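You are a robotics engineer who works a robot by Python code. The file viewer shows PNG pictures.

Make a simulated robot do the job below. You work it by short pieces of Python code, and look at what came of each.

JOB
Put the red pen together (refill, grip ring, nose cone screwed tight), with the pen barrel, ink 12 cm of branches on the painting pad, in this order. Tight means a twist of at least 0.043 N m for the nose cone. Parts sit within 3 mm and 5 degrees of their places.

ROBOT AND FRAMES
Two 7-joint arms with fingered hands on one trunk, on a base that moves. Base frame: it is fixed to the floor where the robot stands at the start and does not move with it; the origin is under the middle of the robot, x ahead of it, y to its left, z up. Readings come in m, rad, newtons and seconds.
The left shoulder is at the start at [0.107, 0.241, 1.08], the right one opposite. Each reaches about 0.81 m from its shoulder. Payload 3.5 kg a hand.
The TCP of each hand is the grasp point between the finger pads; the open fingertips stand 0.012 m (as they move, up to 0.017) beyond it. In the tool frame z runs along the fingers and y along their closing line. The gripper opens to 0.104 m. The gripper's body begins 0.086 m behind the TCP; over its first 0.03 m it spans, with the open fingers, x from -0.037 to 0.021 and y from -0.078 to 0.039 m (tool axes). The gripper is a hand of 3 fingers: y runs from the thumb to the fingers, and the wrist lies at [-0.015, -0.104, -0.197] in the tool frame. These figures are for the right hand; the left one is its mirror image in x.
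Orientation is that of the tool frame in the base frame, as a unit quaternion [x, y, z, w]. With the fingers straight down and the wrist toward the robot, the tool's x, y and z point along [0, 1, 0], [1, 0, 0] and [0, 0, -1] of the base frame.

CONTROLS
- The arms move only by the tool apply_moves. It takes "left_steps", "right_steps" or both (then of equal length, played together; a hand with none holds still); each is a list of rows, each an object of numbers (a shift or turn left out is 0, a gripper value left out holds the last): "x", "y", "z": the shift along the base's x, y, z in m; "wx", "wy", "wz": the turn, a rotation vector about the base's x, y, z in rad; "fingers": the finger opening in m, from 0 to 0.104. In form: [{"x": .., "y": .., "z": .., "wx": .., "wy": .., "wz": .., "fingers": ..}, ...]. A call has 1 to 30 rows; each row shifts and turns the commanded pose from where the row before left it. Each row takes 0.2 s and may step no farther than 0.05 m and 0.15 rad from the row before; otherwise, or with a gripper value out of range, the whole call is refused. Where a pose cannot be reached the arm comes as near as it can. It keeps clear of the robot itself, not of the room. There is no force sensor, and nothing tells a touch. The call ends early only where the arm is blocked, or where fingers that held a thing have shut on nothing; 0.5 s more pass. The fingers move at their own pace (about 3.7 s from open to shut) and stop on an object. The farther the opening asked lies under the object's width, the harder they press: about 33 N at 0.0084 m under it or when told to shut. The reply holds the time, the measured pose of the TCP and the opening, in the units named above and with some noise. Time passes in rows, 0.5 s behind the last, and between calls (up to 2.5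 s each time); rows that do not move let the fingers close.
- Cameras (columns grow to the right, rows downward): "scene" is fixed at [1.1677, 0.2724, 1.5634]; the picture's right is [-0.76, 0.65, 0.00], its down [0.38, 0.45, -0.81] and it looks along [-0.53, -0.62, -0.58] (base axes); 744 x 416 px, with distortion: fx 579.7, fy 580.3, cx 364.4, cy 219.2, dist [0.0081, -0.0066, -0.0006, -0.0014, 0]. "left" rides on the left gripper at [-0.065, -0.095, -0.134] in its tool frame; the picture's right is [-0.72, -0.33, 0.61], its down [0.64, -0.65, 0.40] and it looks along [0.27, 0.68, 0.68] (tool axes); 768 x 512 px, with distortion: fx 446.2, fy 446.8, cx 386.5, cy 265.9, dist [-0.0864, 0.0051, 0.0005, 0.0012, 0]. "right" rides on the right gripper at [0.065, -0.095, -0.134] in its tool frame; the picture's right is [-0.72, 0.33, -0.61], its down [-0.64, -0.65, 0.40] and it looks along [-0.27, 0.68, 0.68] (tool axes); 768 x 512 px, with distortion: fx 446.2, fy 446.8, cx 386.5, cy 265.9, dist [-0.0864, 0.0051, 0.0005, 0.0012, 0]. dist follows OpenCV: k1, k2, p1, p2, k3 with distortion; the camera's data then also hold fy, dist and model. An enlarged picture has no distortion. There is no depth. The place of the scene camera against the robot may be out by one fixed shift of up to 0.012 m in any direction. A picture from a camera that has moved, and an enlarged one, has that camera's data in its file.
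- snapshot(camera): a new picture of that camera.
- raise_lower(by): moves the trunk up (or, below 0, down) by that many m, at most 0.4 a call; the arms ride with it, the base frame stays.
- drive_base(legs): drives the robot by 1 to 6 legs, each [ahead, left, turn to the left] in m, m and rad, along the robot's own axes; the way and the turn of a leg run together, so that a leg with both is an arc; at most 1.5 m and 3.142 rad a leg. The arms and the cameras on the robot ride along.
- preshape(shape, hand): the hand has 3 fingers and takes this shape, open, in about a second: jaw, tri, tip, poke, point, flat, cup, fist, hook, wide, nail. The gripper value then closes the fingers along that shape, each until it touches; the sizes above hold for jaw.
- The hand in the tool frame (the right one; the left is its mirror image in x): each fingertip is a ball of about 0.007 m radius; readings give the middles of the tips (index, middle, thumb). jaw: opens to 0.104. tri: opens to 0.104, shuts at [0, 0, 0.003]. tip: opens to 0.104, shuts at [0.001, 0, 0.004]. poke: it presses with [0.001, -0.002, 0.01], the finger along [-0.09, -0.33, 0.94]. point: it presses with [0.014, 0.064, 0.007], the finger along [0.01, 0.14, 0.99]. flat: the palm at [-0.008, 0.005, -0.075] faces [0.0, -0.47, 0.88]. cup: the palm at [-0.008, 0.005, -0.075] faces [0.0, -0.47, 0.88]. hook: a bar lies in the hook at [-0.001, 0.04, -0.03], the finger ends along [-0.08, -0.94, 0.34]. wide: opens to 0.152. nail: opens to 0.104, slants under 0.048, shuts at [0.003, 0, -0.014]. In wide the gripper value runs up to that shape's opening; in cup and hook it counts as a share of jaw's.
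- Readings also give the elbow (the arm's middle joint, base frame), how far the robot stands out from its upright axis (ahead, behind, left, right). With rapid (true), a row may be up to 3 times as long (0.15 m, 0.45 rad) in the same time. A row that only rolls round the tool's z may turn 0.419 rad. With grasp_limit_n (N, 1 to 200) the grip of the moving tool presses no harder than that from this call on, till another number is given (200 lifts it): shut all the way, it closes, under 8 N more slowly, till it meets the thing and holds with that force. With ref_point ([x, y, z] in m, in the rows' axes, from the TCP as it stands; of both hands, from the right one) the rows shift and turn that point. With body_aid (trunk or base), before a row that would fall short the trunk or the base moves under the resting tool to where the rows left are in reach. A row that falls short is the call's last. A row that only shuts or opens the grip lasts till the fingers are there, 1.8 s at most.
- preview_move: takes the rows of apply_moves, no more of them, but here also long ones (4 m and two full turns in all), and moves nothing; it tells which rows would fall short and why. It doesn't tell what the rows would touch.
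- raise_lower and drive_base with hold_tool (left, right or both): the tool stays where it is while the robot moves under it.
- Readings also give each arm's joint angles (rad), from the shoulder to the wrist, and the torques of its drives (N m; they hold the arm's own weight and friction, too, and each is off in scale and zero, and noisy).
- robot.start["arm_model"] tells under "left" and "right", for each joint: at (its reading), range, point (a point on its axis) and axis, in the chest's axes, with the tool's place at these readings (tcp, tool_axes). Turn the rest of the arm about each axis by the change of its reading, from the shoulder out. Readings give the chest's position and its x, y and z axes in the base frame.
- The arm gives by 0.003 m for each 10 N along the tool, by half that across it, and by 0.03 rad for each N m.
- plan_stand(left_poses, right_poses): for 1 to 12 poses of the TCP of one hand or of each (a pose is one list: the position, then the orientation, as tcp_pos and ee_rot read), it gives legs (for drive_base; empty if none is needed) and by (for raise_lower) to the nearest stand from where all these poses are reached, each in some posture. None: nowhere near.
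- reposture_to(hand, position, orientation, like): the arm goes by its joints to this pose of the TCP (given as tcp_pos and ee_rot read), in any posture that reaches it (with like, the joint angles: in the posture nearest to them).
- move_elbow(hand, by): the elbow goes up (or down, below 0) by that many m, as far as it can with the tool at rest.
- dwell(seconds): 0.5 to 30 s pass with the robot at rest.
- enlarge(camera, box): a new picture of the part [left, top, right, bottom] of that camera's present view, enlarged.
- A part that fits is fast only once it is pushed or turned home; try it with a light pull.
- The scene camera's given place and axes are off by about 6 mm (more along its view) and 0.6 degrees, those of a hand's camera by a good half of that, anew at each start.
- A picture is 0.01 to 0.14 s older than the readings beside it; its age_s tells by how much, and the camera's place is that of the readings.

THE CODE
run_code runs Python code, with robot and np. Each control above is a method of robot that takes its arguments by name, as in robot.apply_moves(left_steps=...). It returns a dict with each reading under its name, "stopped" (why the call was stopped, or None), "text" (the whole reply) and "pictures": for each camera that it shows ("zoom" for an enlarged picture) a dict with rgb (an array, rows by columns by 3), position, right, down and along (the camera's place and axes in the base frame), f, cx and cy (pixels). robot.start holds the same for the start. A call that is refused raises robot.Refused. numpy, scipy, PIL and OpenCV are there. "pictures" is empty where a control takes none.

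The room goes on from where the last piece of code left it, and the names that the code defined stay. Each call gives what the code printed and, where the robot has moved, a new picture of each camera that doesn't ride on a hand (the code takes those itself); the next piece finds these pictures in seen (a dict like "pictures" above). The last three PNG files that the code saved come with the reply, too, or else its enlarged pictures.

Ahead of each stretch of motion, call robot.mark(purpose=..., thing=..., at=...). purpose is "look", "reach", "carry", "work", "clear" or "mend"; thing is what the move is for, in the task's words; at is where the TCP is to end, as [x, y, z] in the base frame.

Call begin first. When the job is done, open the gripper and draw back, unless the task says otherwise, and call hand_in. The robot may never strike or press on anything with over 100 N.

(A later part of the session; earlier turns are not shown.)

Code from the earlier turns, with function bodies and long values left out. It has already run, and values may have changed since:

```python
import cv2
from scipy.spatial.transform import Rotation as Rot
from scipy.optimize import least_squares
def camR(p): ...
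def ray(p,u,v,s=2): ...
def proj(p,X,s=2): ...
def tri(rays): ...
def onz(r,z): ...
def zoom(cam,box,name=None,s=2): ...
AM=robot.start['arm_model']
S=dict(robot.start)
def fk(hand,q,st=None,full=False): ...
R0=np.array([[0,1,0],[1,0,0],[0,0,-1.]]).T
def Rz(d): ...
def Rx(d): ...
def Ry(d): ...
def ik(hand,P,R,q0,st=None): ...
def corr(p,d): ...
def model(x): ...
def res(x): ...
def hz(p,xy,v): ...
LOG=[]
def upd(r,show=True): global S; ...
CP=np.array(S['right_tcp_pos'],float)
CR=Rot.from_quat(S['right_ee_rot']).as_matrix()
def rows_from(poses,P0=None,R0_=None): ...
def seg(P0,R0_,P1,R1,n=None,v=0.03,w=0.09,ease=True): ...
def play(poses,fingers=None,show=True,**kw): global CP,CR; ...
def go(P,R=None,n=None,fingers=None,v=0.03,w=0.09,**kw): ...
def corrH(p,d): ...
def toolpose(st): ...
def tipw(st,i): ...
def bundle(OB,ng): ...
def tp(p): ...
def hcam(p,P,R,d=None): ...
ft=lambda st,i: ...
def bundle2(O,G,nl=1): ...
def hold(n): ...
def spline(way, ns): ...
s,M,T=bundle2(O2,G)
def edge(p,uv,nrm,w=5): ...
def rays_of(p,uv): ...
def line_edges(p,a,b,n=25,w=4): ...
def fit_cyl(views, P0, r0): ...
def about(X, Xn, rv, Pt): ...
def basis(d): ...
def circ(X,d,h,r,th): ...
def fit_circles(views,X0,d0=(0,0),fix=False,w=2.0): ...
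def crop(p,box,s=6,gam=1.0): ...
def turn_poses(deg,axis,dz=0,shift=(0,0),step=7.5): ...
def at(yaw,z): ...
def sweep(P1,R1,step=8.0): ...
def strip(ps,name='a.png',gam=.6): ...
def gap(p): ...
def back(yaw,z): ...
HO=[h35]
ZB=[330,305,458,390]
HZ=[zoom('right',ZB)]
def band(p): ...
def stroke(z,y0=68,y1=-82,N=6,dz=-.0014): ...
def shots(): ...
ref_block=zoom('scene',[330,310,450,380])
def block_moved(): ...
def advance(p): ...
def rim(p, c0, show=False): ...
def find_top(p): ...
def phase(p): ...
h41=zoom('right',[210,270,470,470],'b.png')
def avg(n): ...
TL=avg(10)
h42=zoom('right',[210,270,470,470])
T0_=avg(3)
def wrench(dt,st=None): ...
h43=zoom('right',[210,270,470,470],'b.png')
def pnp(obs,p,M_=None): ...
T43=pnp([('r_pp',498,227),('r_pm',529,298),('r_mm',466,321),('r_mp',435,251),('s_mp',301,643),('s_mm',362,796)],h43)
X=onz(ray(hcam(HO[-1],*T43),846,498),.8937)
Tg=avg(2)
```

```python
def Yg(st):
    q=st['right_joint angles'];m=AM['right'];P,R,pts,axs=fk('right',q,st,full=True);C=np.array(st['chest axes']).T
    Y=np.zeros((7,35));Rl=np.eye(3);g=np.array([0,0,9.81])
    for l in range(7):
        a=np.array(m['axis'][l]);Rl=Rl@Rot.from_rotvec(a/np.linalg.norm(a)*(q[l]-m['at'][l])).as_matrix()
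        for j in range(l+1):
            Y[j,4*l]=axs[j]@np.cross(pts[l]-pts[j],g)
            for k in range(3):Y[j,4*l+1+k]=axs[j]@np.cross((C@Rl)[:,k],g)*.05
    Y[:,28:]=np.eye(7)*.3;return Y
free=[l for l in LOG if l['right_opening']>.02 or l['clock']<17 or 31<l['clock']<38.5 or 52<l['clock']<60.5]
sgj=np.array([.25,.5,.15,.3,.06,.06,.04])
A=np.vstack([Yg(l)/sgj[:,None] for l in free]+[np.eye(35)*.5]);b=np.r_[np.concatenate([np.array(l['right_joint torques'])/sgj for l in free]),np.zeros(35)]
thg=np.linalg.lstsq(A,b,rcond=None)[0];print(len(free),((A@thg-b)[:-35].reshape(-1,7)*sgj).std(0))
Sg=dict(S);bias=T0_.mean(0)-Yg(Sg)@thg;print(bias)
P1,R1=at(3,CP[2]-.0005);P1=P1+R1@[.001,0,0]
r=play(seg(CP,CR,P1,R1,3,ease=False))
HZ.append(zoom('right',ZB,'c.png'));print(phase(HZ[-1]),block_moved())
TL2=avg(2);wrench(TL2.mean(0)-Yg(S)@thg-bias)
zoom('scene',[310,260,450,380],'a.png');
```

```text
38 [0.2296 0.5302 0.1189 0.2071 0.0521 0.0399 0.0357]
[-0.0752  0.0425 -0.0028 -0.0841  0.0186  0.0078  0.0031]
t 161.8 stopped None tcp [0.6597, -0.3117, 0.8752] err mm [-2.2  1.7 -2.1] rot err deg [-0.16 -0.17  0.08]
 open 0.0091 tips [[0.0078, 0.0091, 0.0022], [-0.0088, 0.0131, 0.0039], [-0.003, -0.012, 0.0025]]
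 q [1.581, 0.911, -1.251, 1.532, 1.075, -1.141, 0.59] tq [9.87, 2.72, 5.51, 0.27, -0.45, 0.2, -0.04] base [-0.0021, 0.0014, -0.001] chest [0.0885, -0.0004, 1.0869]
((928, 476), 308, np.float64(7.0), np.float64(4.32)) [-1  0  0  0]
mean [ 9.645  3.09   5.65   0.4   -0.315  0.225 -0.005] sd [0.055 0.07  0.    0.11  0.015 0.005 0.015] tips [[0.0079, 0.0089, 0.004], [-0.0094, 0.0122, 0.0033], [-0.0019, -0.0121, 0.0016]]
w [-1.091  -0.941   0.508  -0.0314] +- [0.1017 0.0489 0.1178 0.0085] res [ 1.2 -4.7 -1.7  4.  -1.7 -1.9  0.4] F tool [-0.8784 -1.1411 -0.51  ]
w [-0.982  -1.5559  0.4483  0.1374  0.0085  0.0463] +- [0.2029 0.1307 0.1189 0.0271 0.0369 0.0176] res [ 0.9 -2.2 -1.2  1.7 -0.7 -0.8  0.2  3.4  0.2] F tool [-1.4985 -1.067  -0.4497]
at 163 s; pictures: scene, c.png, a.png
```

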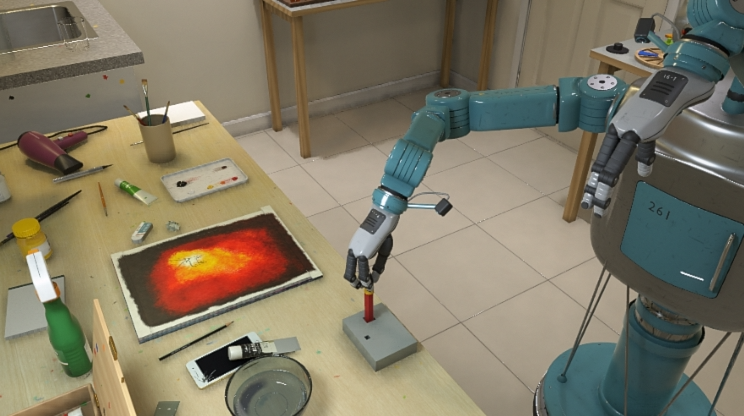

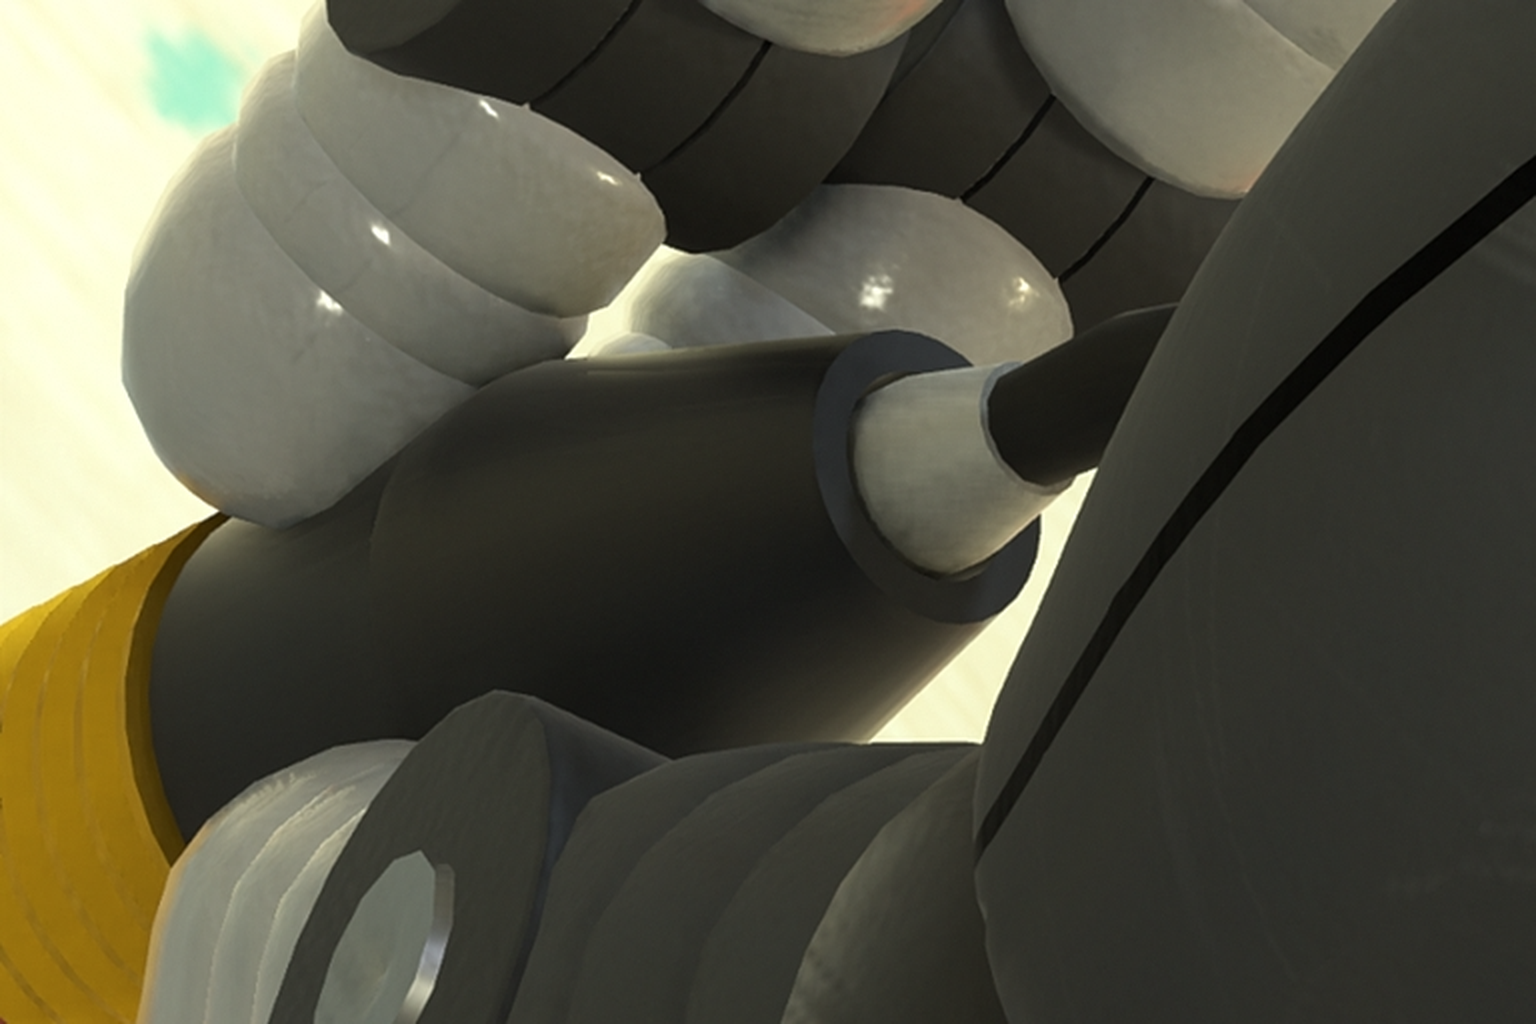

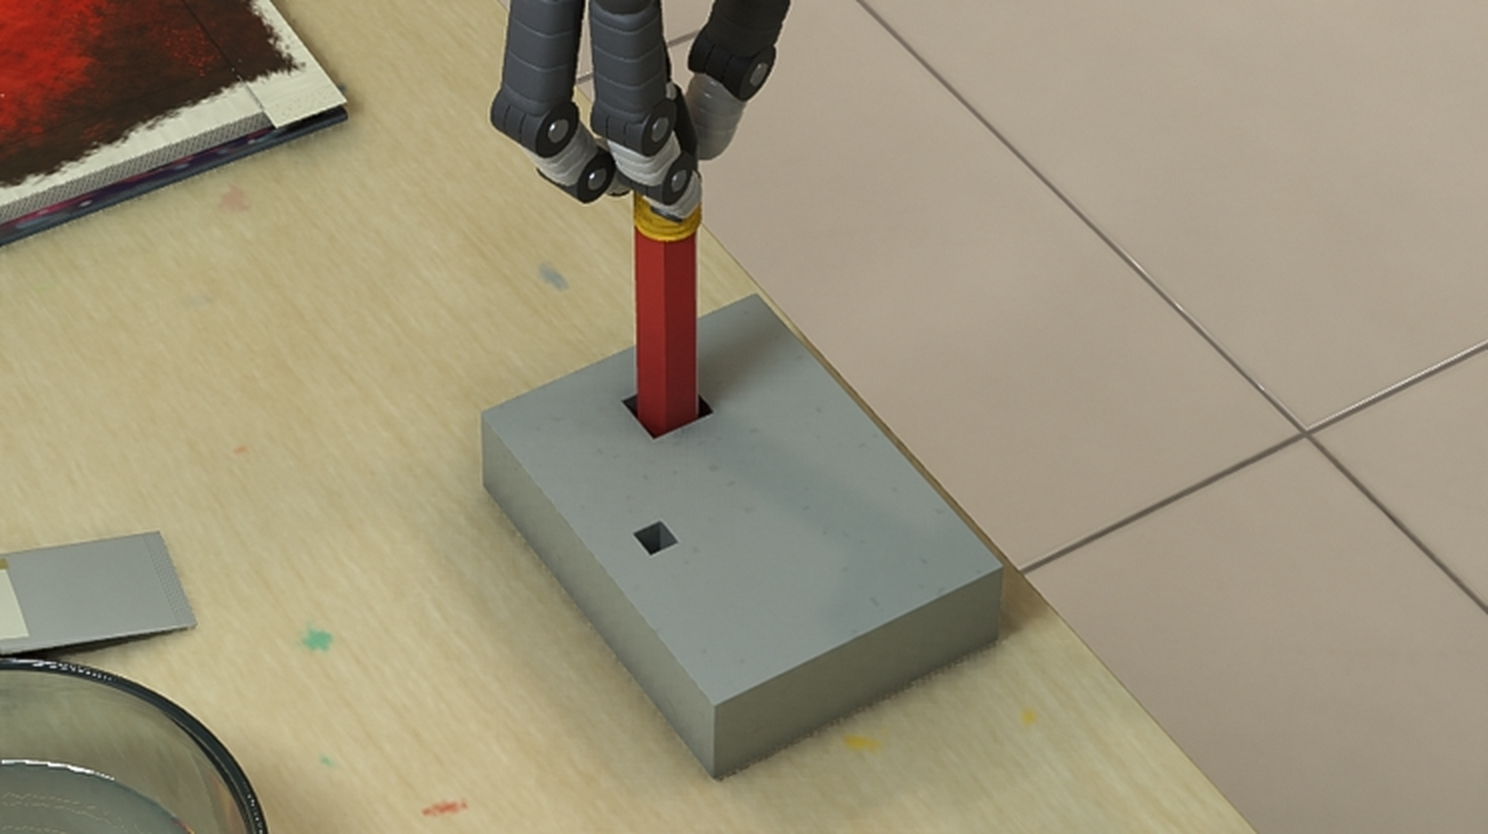

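```python
def subshift(a,b):
    w=np.eye(2,3,dtype=np.float32);f=lambda x:cv2.GaussianBlur(x.astype(np.float32).mean(2),(0,0),1)
    _,w=cv2.findTransformECC(f(a),f(b),w,cv2.MOTION_TRANSLATION,(3,100,1e-6),None,1);return w[:,2]
def block_sub():
    p=zoom('scene',[330,310,450,380]);print(p['cx'],ref_block['cx'],p['f'],ref_block['f'])
    return [subshift(ref_block['rgb'][v-25:v+25,u-30:u+30],p['rgb'][v-25:v+25,u-30:u+30]).round(2).tolist() for u,v in[(289,307),(535,190),(88,56),(237,165),(55,391),(412,338)]]
print(block_sub())
def adv(p):
    q=hcam(p,np.zeros(3),R0);c0=find_top(p);d=np.array([0,0,1.])
    def fitc(X,r,th,ws,fr=None):
        for w in ws:
            u0=proj(q,circ(X,d,0,r,th),1);t=proj(q,circ(X,d,0,r,th+.01),1)-u0;t/=np.linalg.norm(t,axis=1)[:,None]
            D=rays_of(q,edge(p,u0,np.c_[-t[:,1],t[:,0]],w));V=q['position']+D*((X[2]-q['position'][2])/D[:,2])[:,None]
            s=least_squares(lambda x:(np.linalg.norm(V[:,:2]-x,axis=1)-r)*1000,X[:2],loss='cauchy',f_scale=.04,x_scale='jac');X=np.r_[s.x,X[2]]
        return X
    X=fitc(onz(ray(q,*c0),.0186),.00483,np.radians(np.arange(0,360,2.)),[6,3,1.5])
    az=np.arctan2(*(q['position']-X)[1::-1]);u=np.array([np.cos(az),np.sin(az),0])
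    N=fitc(X+[0,0,.0045],.00185,az+np.radians(np.arange(-70,71,2.)),[2.5,1.5,1.])
    # height on the axis at which the nib's foot would be seen
    o=q['position'];k=((X-o)@u)/((N-o)@u);return round((o[2]+k*(N[2]-o[2])-X[2])*1000,3),(X[:2]*1000).round(1)
print('open',[adv(p) for p in HO[-2:]]);print('held',[adv(p) for p in HZ[-7:]])
```

```text
219.0 219.0 3454.2 3454.2
[[-0.949999988079071, -0.27000001072883606], [-0.23000000417232513, -0.10000000149011612], [-0.30000001192092896, -0.07999999821186066], [-0.6399999856948853, -0.3400000035762787], [0.019999999552965164, 0.009999999776482582], [-0.6299999952316284, -0.7599999904632568]]
open [(np.float64(4.511), array([-2.8, -1.8])), (np.float64(4.539), array([-0.1, -1.2]))]
held [(np.float64(4.506), array([ 1.6, -2.4])), (np.float64(4.718), array([ 2.1, -3.3])), (np.float64(4.587), array([-0.9, -4.6])), (np.float64(4.59), array([-0.4, -4.9])), (np.float64(4.643), array([ 0.1, -4.6])), (np.float64(4.755), array([ 2.2, -2.8])), (np.float64(4.756), array([ 2.7, -3.6]))]
at 163 s; pictures: 301_zoom.png
```

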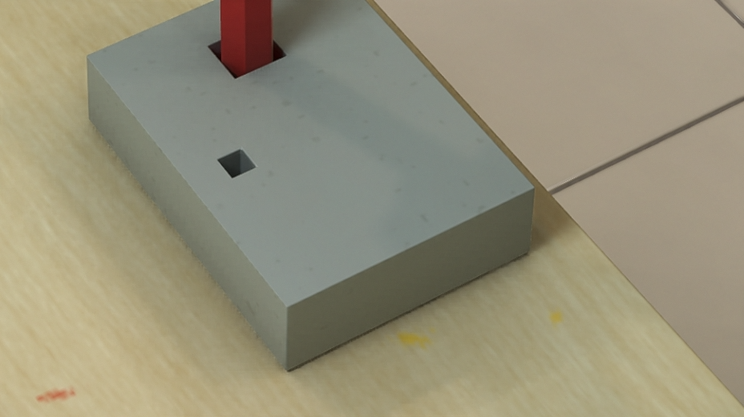

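```python
P1,R1=at(-21,CP[2]-.0005);P1=P1+R1@[.002,.0005,0]
r=play(seg(CP,CR,P1,R1,3,ease=False),grasp_limit_n=22)
HZ.append(zoom('right',ZB,'c.png'));print(phase(HZ[-1]),adv(HZ[-1]),block_sub())
TL3=avg(2);wrench(TL3.mean(0)-Yg(S)@thg-bias)
zoom('scene',[310,245,430,315],'a.png');
```

```text
t 163.9 stopped None tcp [0.6616, -0.3121, 0.8757] err mm [-1.6  0.7 -1.1] rot err deg [-0.25 -0.04 -0.19]
 open 0.0034 tips [[0.0081, 0.0074, 0.0029], [-0.009, 0.0009, -0.0009], [0.0036, 0.0012, -0.0004]]
 q [1.59, 0.824, -1.264, 1.557, 0.846, -1.391, 1.08] tq [10.11, 1.84, 4.9, 1.1, -0.35, -0.24, -0.04] base [-0.0021, 0.0014, -0.001] chest [0.0887, -0.0005, 1.0869]
219.0 219.0 3454.2 3454.2
((842, 530), 125, np.float64(9.2), np.float64(1.29)) (np.float64(4.726), array([-1.3, -1.5])) [[3.390000104904175, -14.890000343322754], [-0.17000000178813934, -0.3199999928474426], [3.509999990463257, -13.890000343322754], [4.889999866485596, -13.529999732971191], [0.009999999776482582, -0.019999999552965164], [-3.359999895095825, -3.4200000762939453]]
mean [ 9.435  1.885  4.7    0.935 -0.035 -0.26  -0.125] sd [0.095 0.105 0.05  0.075 0.065 0.02  0.005] tips [[0.0072, 0.0074, 0.0055], [-0.0087, 0.0001, 0.0006], [0.0025, 0.002, -0.0006]]
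w [-3.5749 -0.153  -0.0711  0.057 ] +- [0.1696 0.0789 0.1363 0.012 ] res [-3.1  2.2  2.1  4.9 -2.2  0.5  0.5] F tool [-1.4323 -3.2788  0.0687]
w [-3.1824 -0.1541 -0.0204  0.0089  0.0932  0.0507] +- [0.2288 0.122  0.1377 0.0294 0.0364 0.0217] res [-2.9  2.   2.2  4.  -1.8  0.5  0.4  0.2  2.3] F tool [-1.292  -2.9123  0.0183]
at 165 s; pictures: scene, c.png, a.png
```

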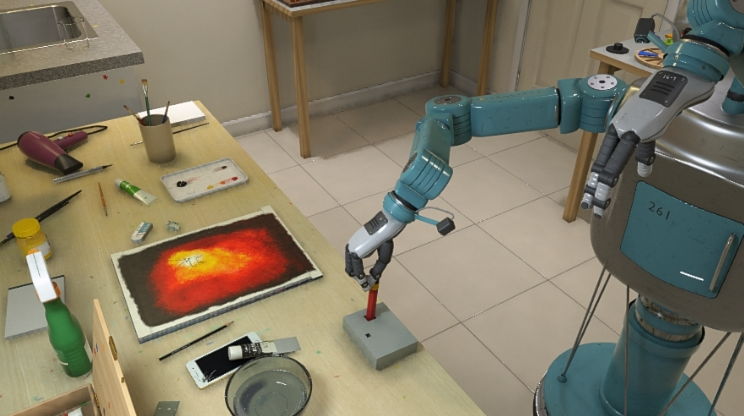

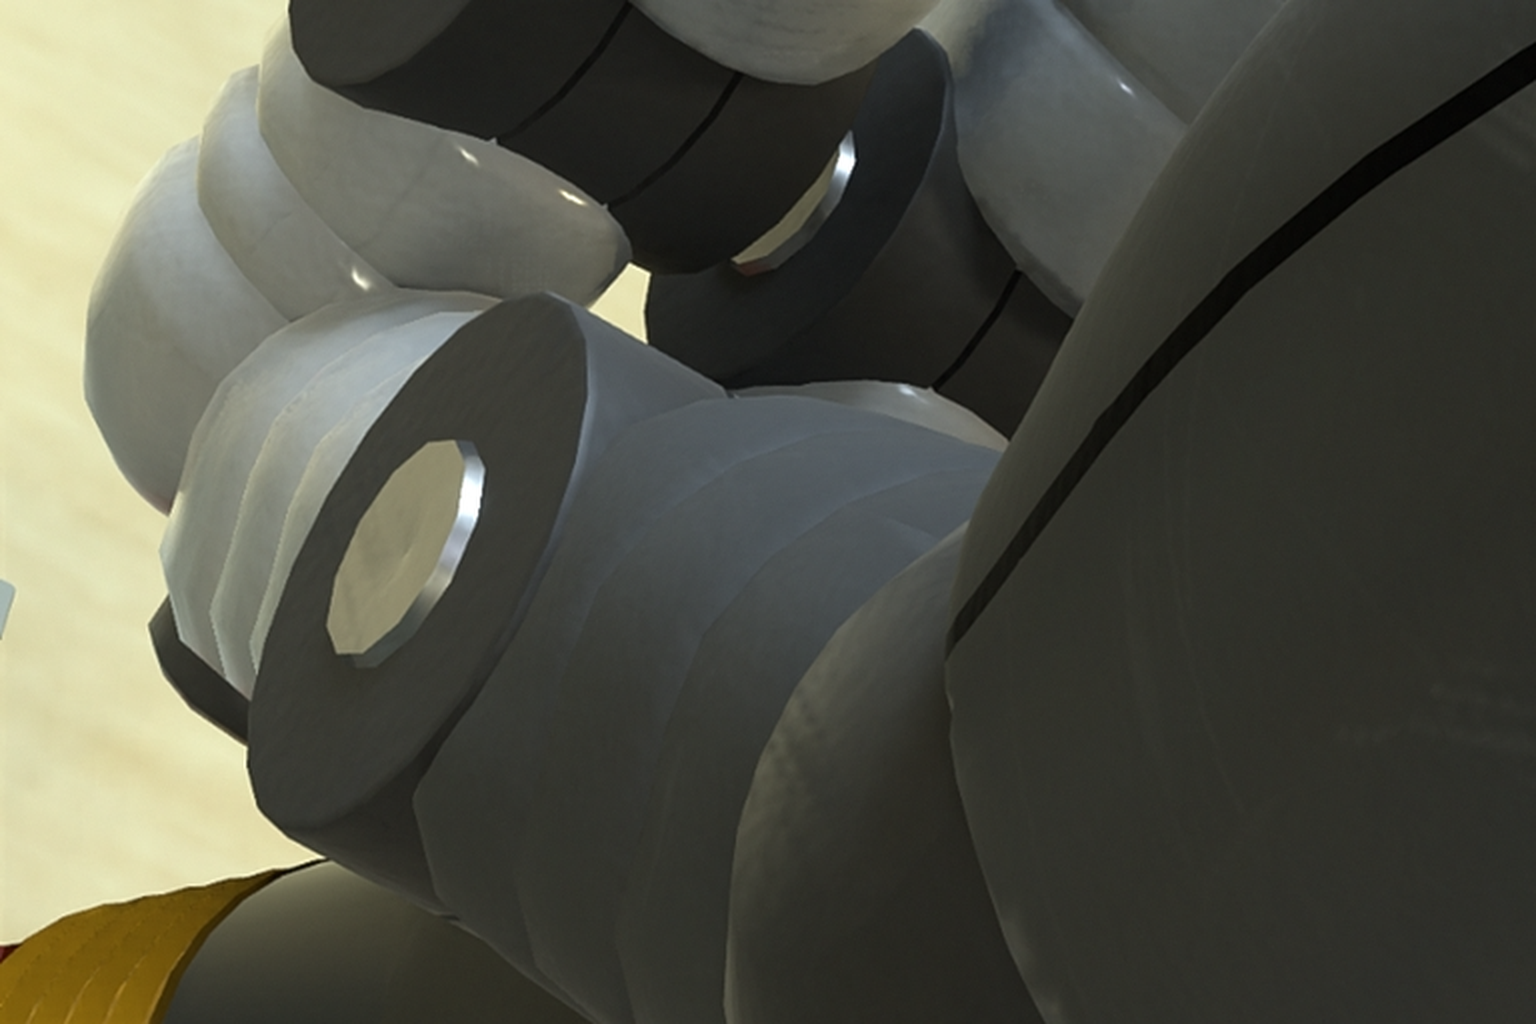

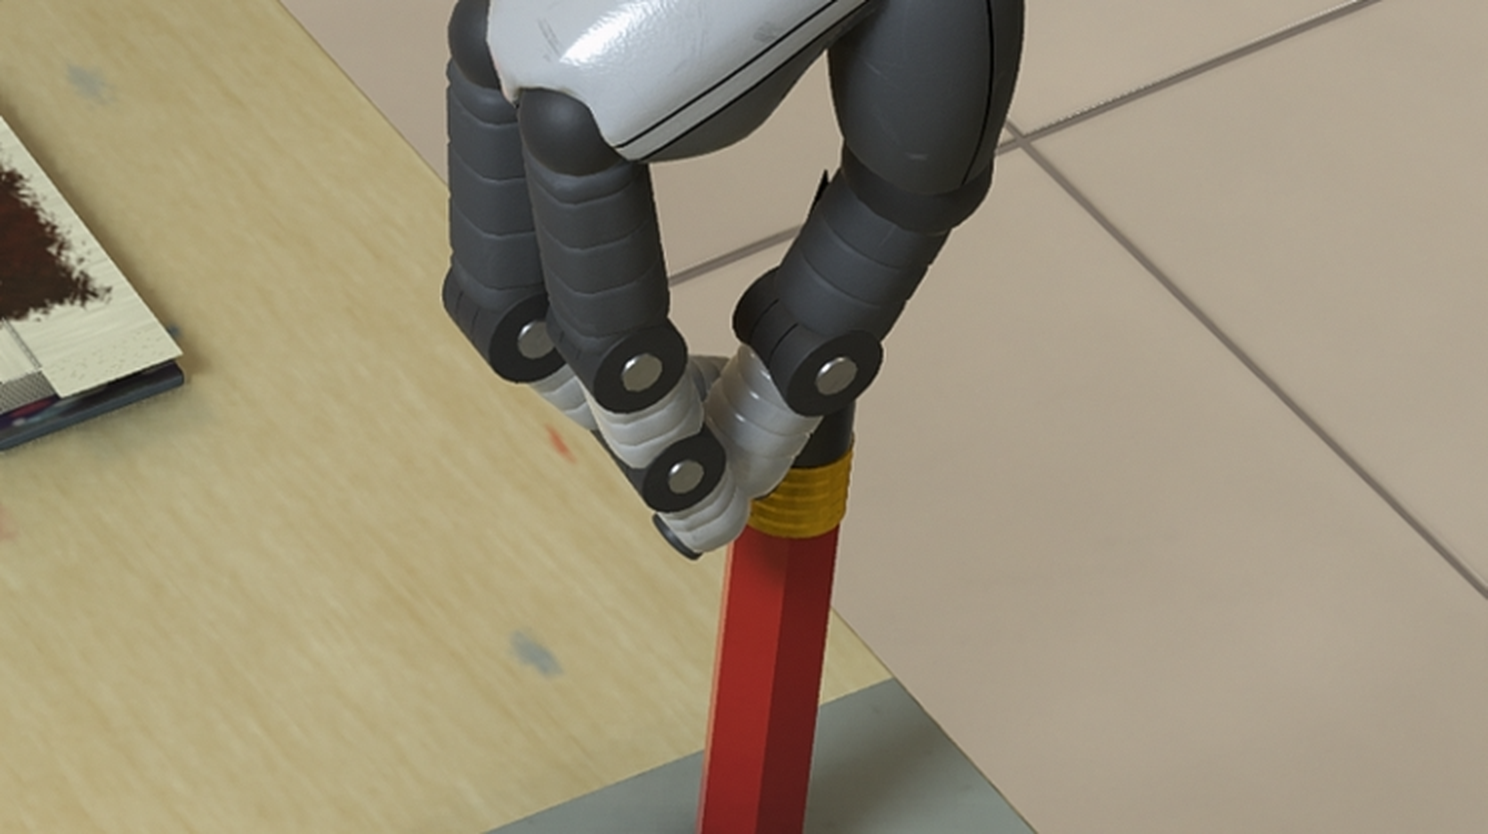

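```python
s44=zoom('scene',[310,250,450,380],'a.png')
h44=zoom('right',[160,290,500,512],'b.png')
print(tp(h44)[0],CP)
```

```text
[ 0.6626 -0.3112  0.8762] [ 0.6632 -0.3128  0.8768]
at 165 s; pictures: a.png, b.png
```

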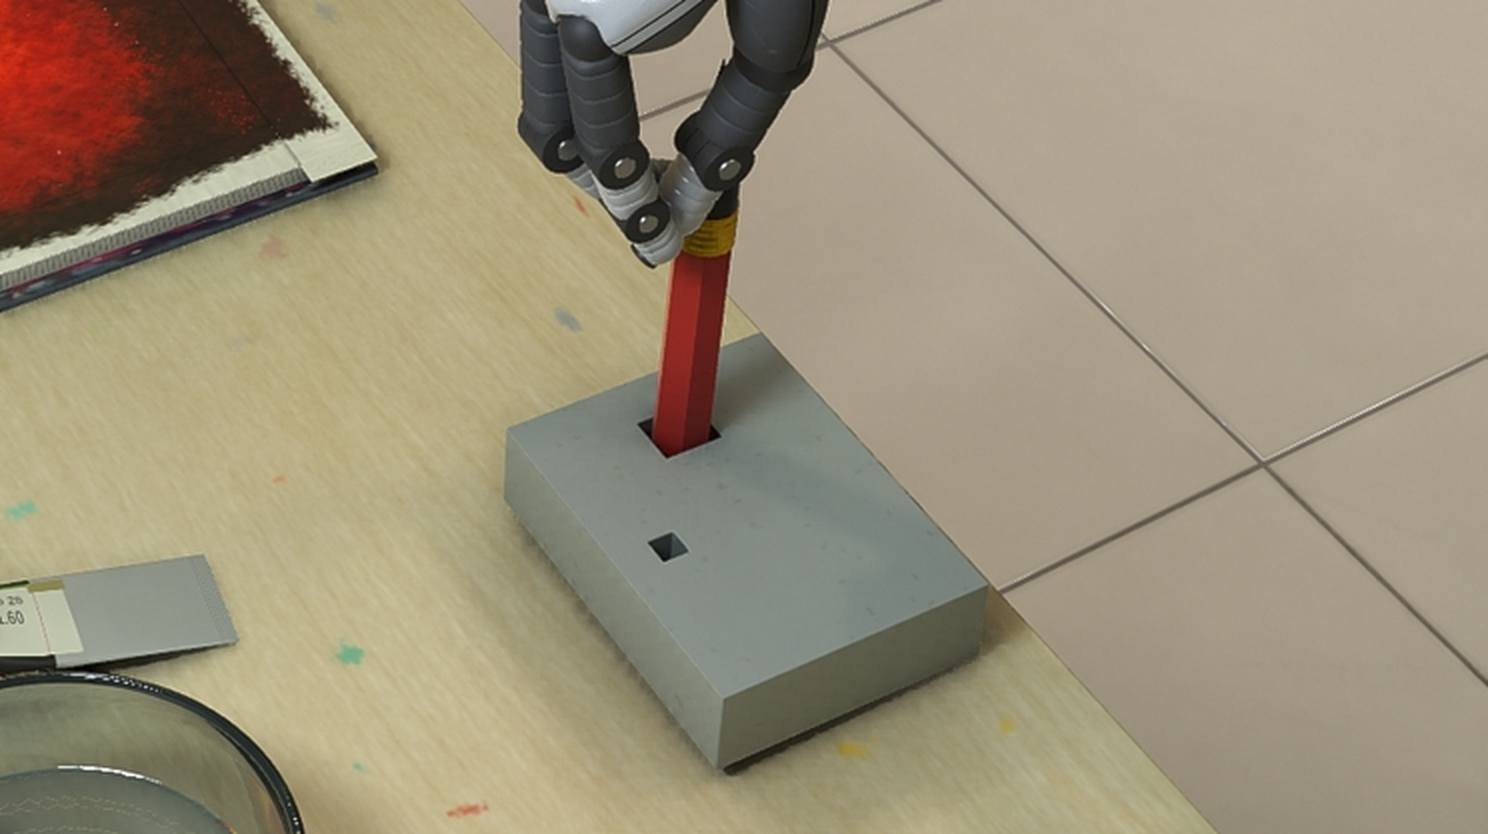

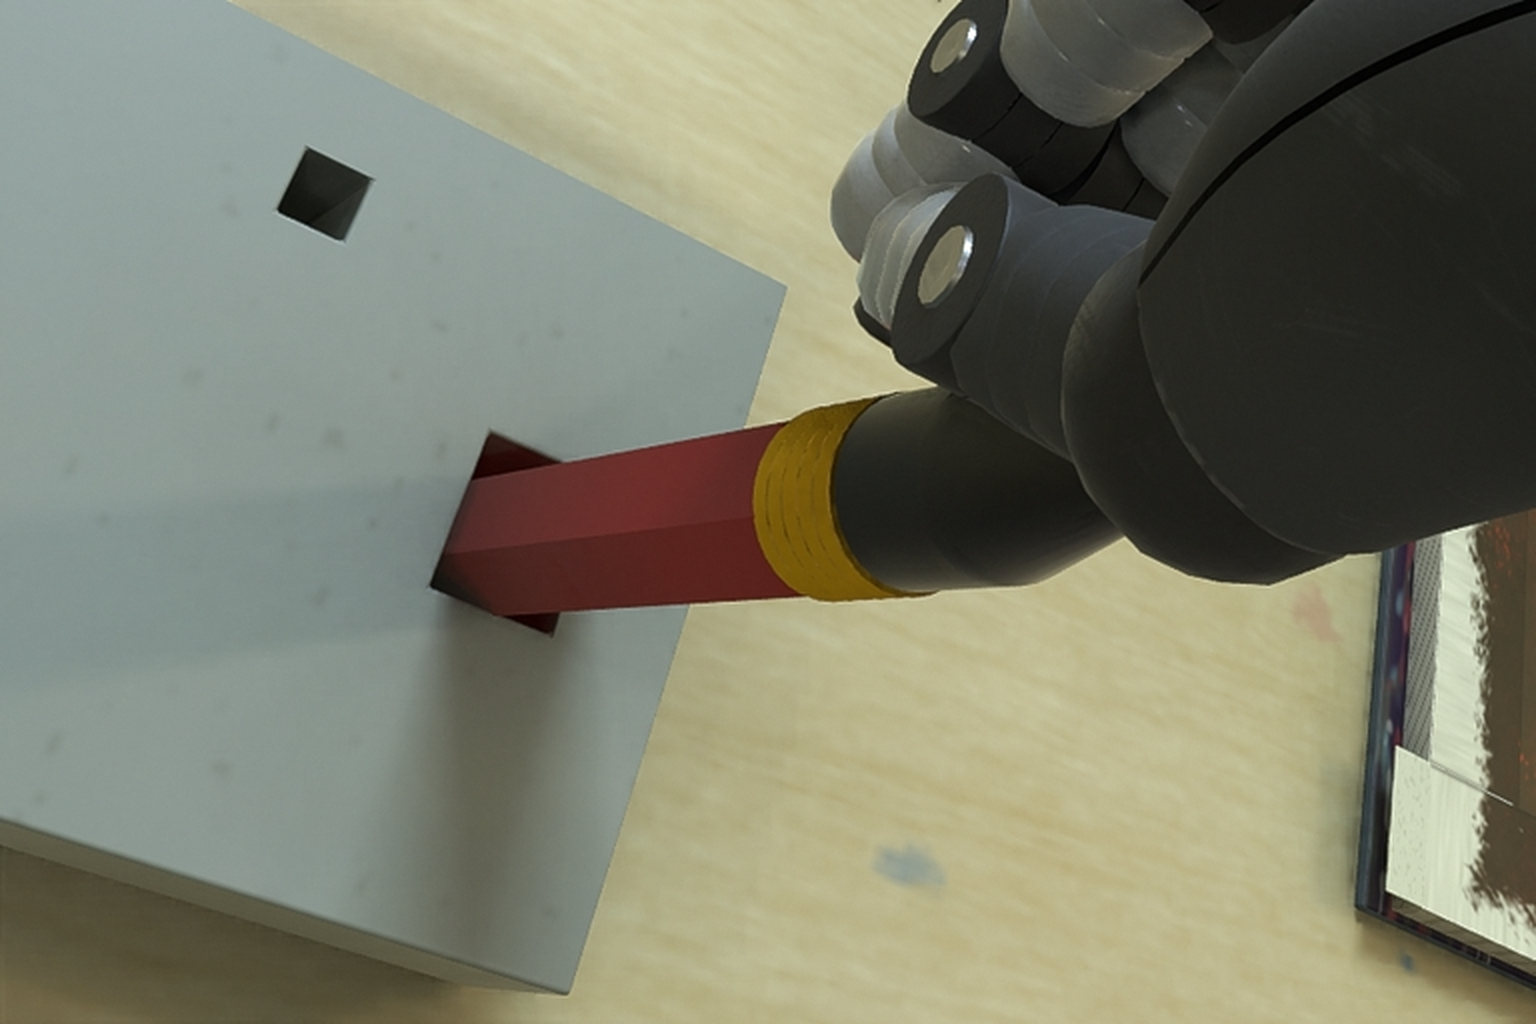

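```python
robot.mark(purpose='mend',thing='pen stand',at=list(CP+[.022,.012,0]))
r=play(spline([(CP+[.013,.002,-.001],CR),(CP+[.022,.012,0],CR)],[6,3]),grasp_limit_n=6)
s45=zoom('scene',[310,250,450,380],'a.png')
h45=zoom('right',[160,290,500,512],'b.png');print(block_sub())
```

```text
t 167.3 stopped None tcp [0.6823, -0.299, 0.874] err mm [-2.9  1.8 -2.8] rot err deg [-0.22  0.12  0.22]
 open 0.0 tips [[0.0095, 0.0032, 0.0038], [-0.0087, 0.001, 0.0028], [0.0013, -0.0035, 0.0031]]
 q [1.63, 0.745, -1.3, 1.442, 0.857, -1.363, 1.056] tq [10.31, 1.32, 5.35, 1.05, -0.53, 0.31, 0.05] base [-0.0021, 0.0014, -0.001] chest [0.0872, 0.0005, 1.0836]
219.0 219.0 3454.2 3454.2
[[-1.340000033378601, -0.5899999737739563], [-0.17000000178813934, -0.15000000596046448], [-0.20999999344348907, -0.7599999904632568], [-0.6600000262260437, -0.699999988079071], [0.009999999776482582, 0.009999999776482582], [-1.0299999713897705, -0.7200000286102295]]
at 168 s; pictures: scene, a.png, b.png
```

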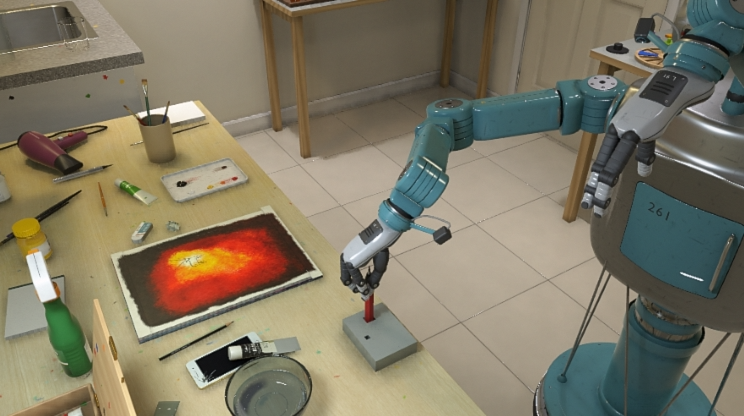

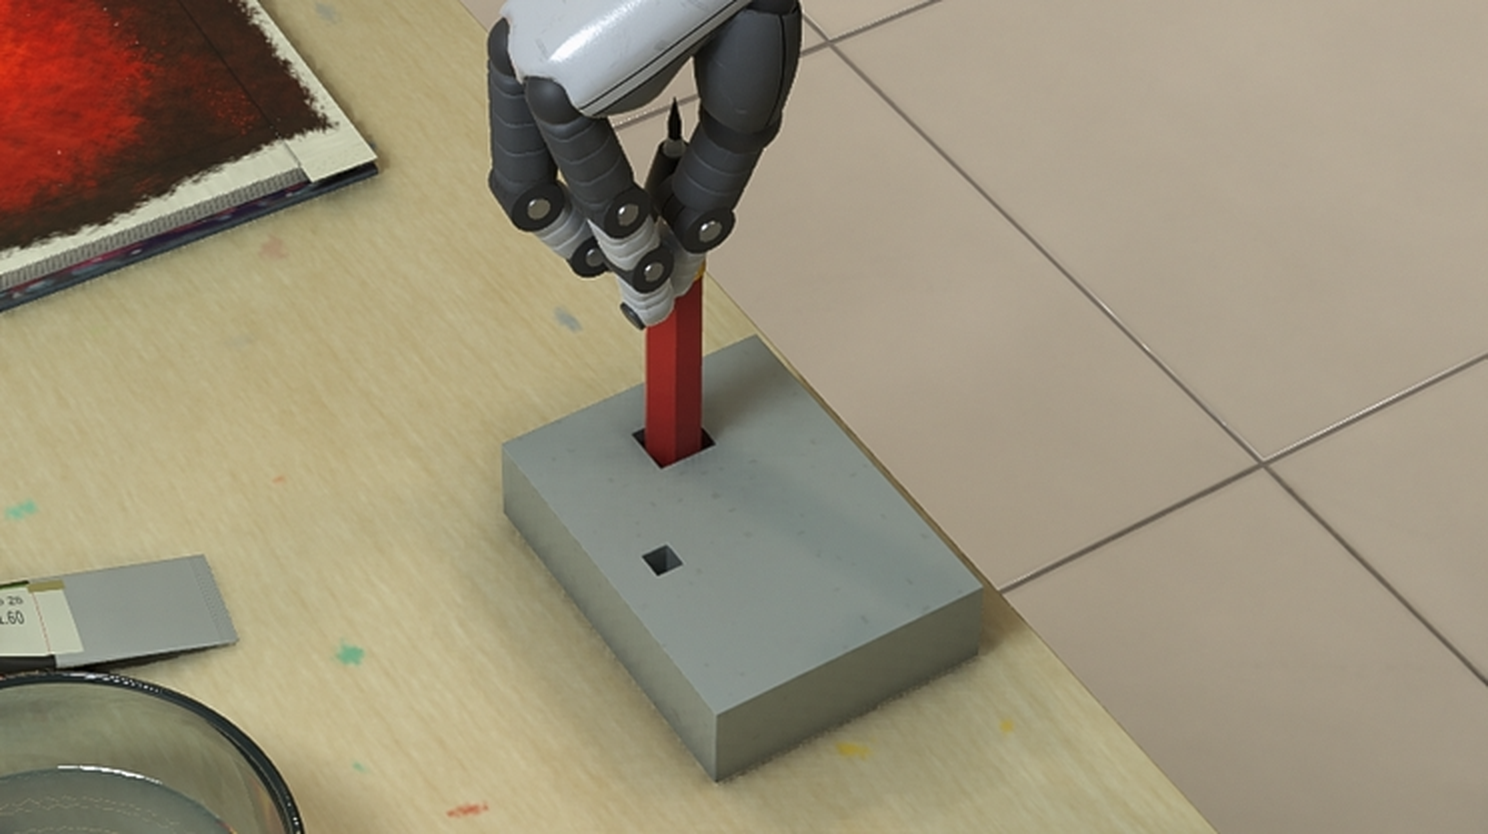

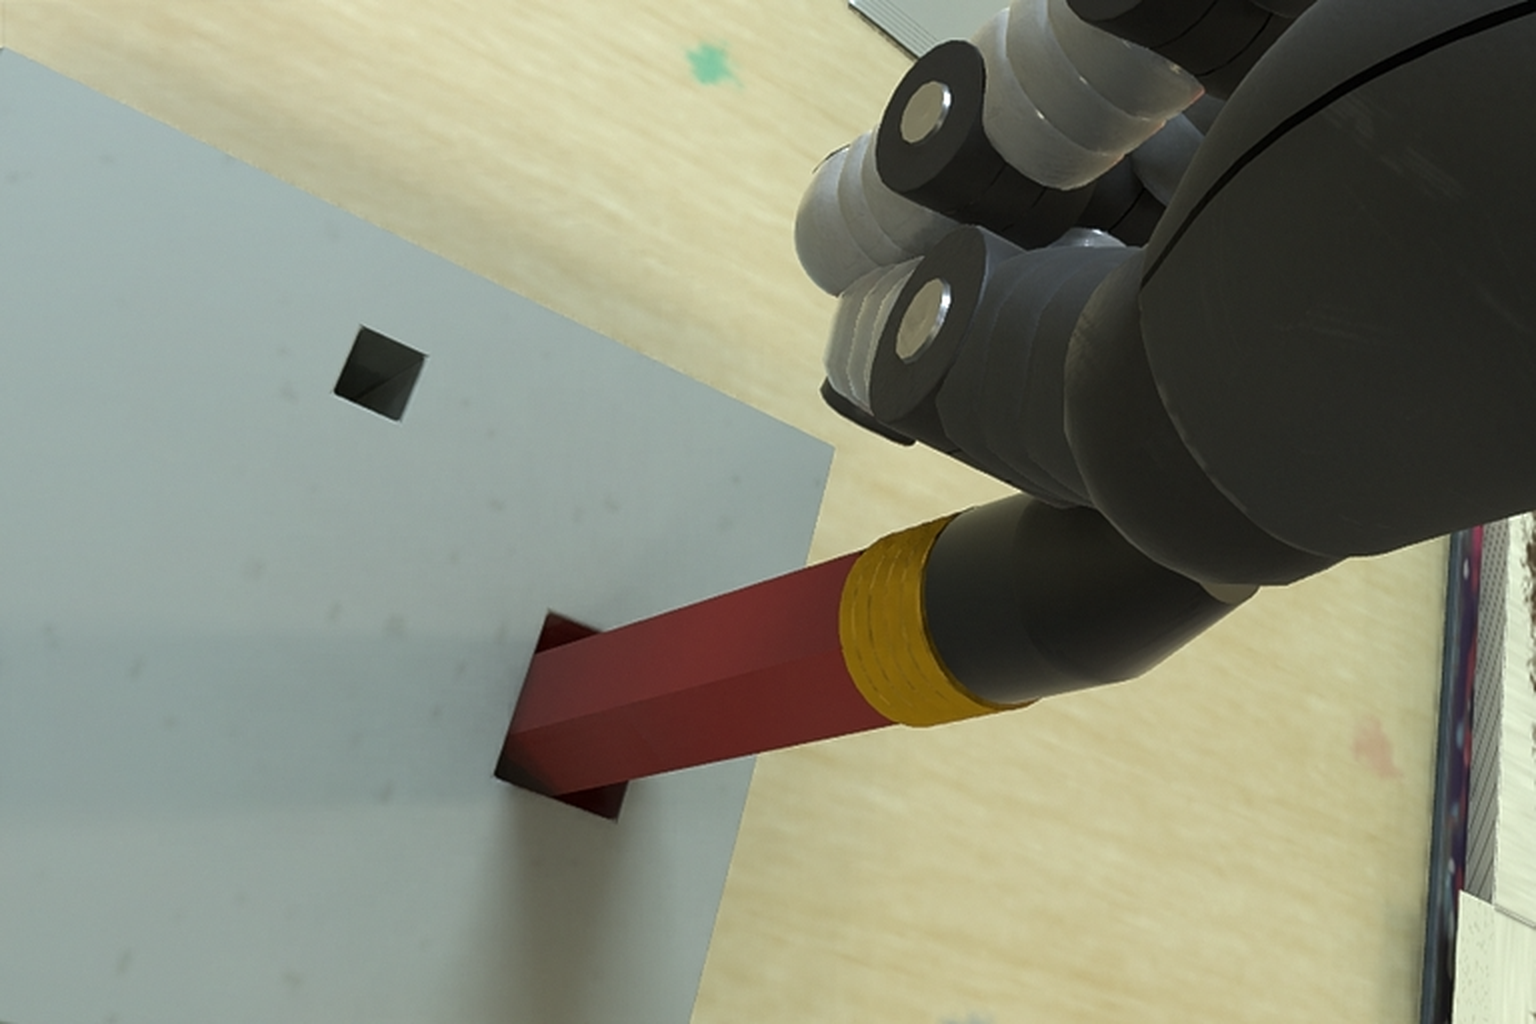

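```python
print('left noise',np.array([l['left_joint torques'] for l in free]).std(0))
T45=pnp([('r_pp',362,323),('r_pm',429,354),('r_mm',402,423),('r_mp',332,392),('s_mp',493,777),('s_mm',617,823),('s_pp',548,608),('c_pm',835,448)],h45)
CP=CP+[-.0021,.0019,-.0026]
robot.mark(purpose='reach',thing='nose cone',at=[.66,-.3137,.875])
axis=np.array([.6600,-.3137])
def at2(yaw,z):
    R=Rz(yaw)@Rx(7)@R0;return np.r_[axis,z]-R@[.0003,-.0003,.0036],R
r=play(spline([(CP+[0,.001,.045],CR),at2(-8,.932)],[4,4]))
r=upd(robot.preshape(shape='tip',hand='right'))
r=go(*at2(-8,.888),n=11,fingers=0.027)
h46=zoom('right',[210,270,470,470],'b.png')
s46=zoom('scene',[310,245,430,315],'a.png')
```

```text
left noise [0.2951 0.2987 0.2548 0.276  0.0332 0.0312 0.0321]
pnp d [-0.0022  0.0017 -0.0032 -0.0055  0.0014  0.0064] res [ 0.2  1.2 -1.1  0.2 -1.6 -1.2  0.7  0.2  0.5 -0.  -0.3 -1.4  1.1  2.   0.3 -1.1]
t 170.0 stopped None tcp [0.6598, -0.3149, 0.9362] err mm [-0.4 -0.4  0.7] rot err deg [-0.34  0.03 -0.04]
 open 0.0 tips [[0.0086, 0.002, 0.0039], [-0.0087, 0.001, 0.0028], [0.0001, -0.0066, 0.0021]]
 q [1.651, 0.915, -1.155, 1.543, 1.103, -1.292, 0.768] tq [9.4, 2.09, 5.6, 0.39, -0.26, 0.52, -0.04] base [-0.0021, 0.0014, -0.001] chest [0.0871, 0.0006, 1.0836]
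t 170.9 stopped None tcp [0.6598, -0.3152, 0.936] err mm [-0.4 -0.7  0.5] rot err deg [-0.34  0.03 -0.04]
 open 0.1014 tips [[0.0026, 0.0556, 0.0029], [-0.0089, -0.0043, -0.0457], [-0.0009, -0.0584, 0.002]]
 q [1.651, 0.915, -1.155, 1.541, 1.103, -1.292, 0.768] tq [9.83, 0.66, 5.42, 0.69, -0.29, 0.43, 0.01] base [-0.0021, 0.0014, -0.001] chest [0.0871, 0.0005, 1.0836]
t 173.4 stopped None tcp [0.6597, -0.3139, 0.892] err mm [-0.5  0.6  0.5] rot err deg [-0.34  0.03 -0.04]
 open 0.0249 tips [[-0.0003, 0.0199, 0.0039], [-0.0095, -0.0025, -0.0469], [-0.0002, -0.0218, 0.0032]]
 q [1.578, 0.932, -1.203, 1.557, 1.059, -1.192, 0.806] tq [9.37, 2.65, 5.54, 1.05, -0.3, 0.49, 0.03] base [-0.0021, 0.0014, -0.001] chest [0.0885, -0.0009, 1.0852]
at 173 s; pictures: scene, b.png, a.png
```

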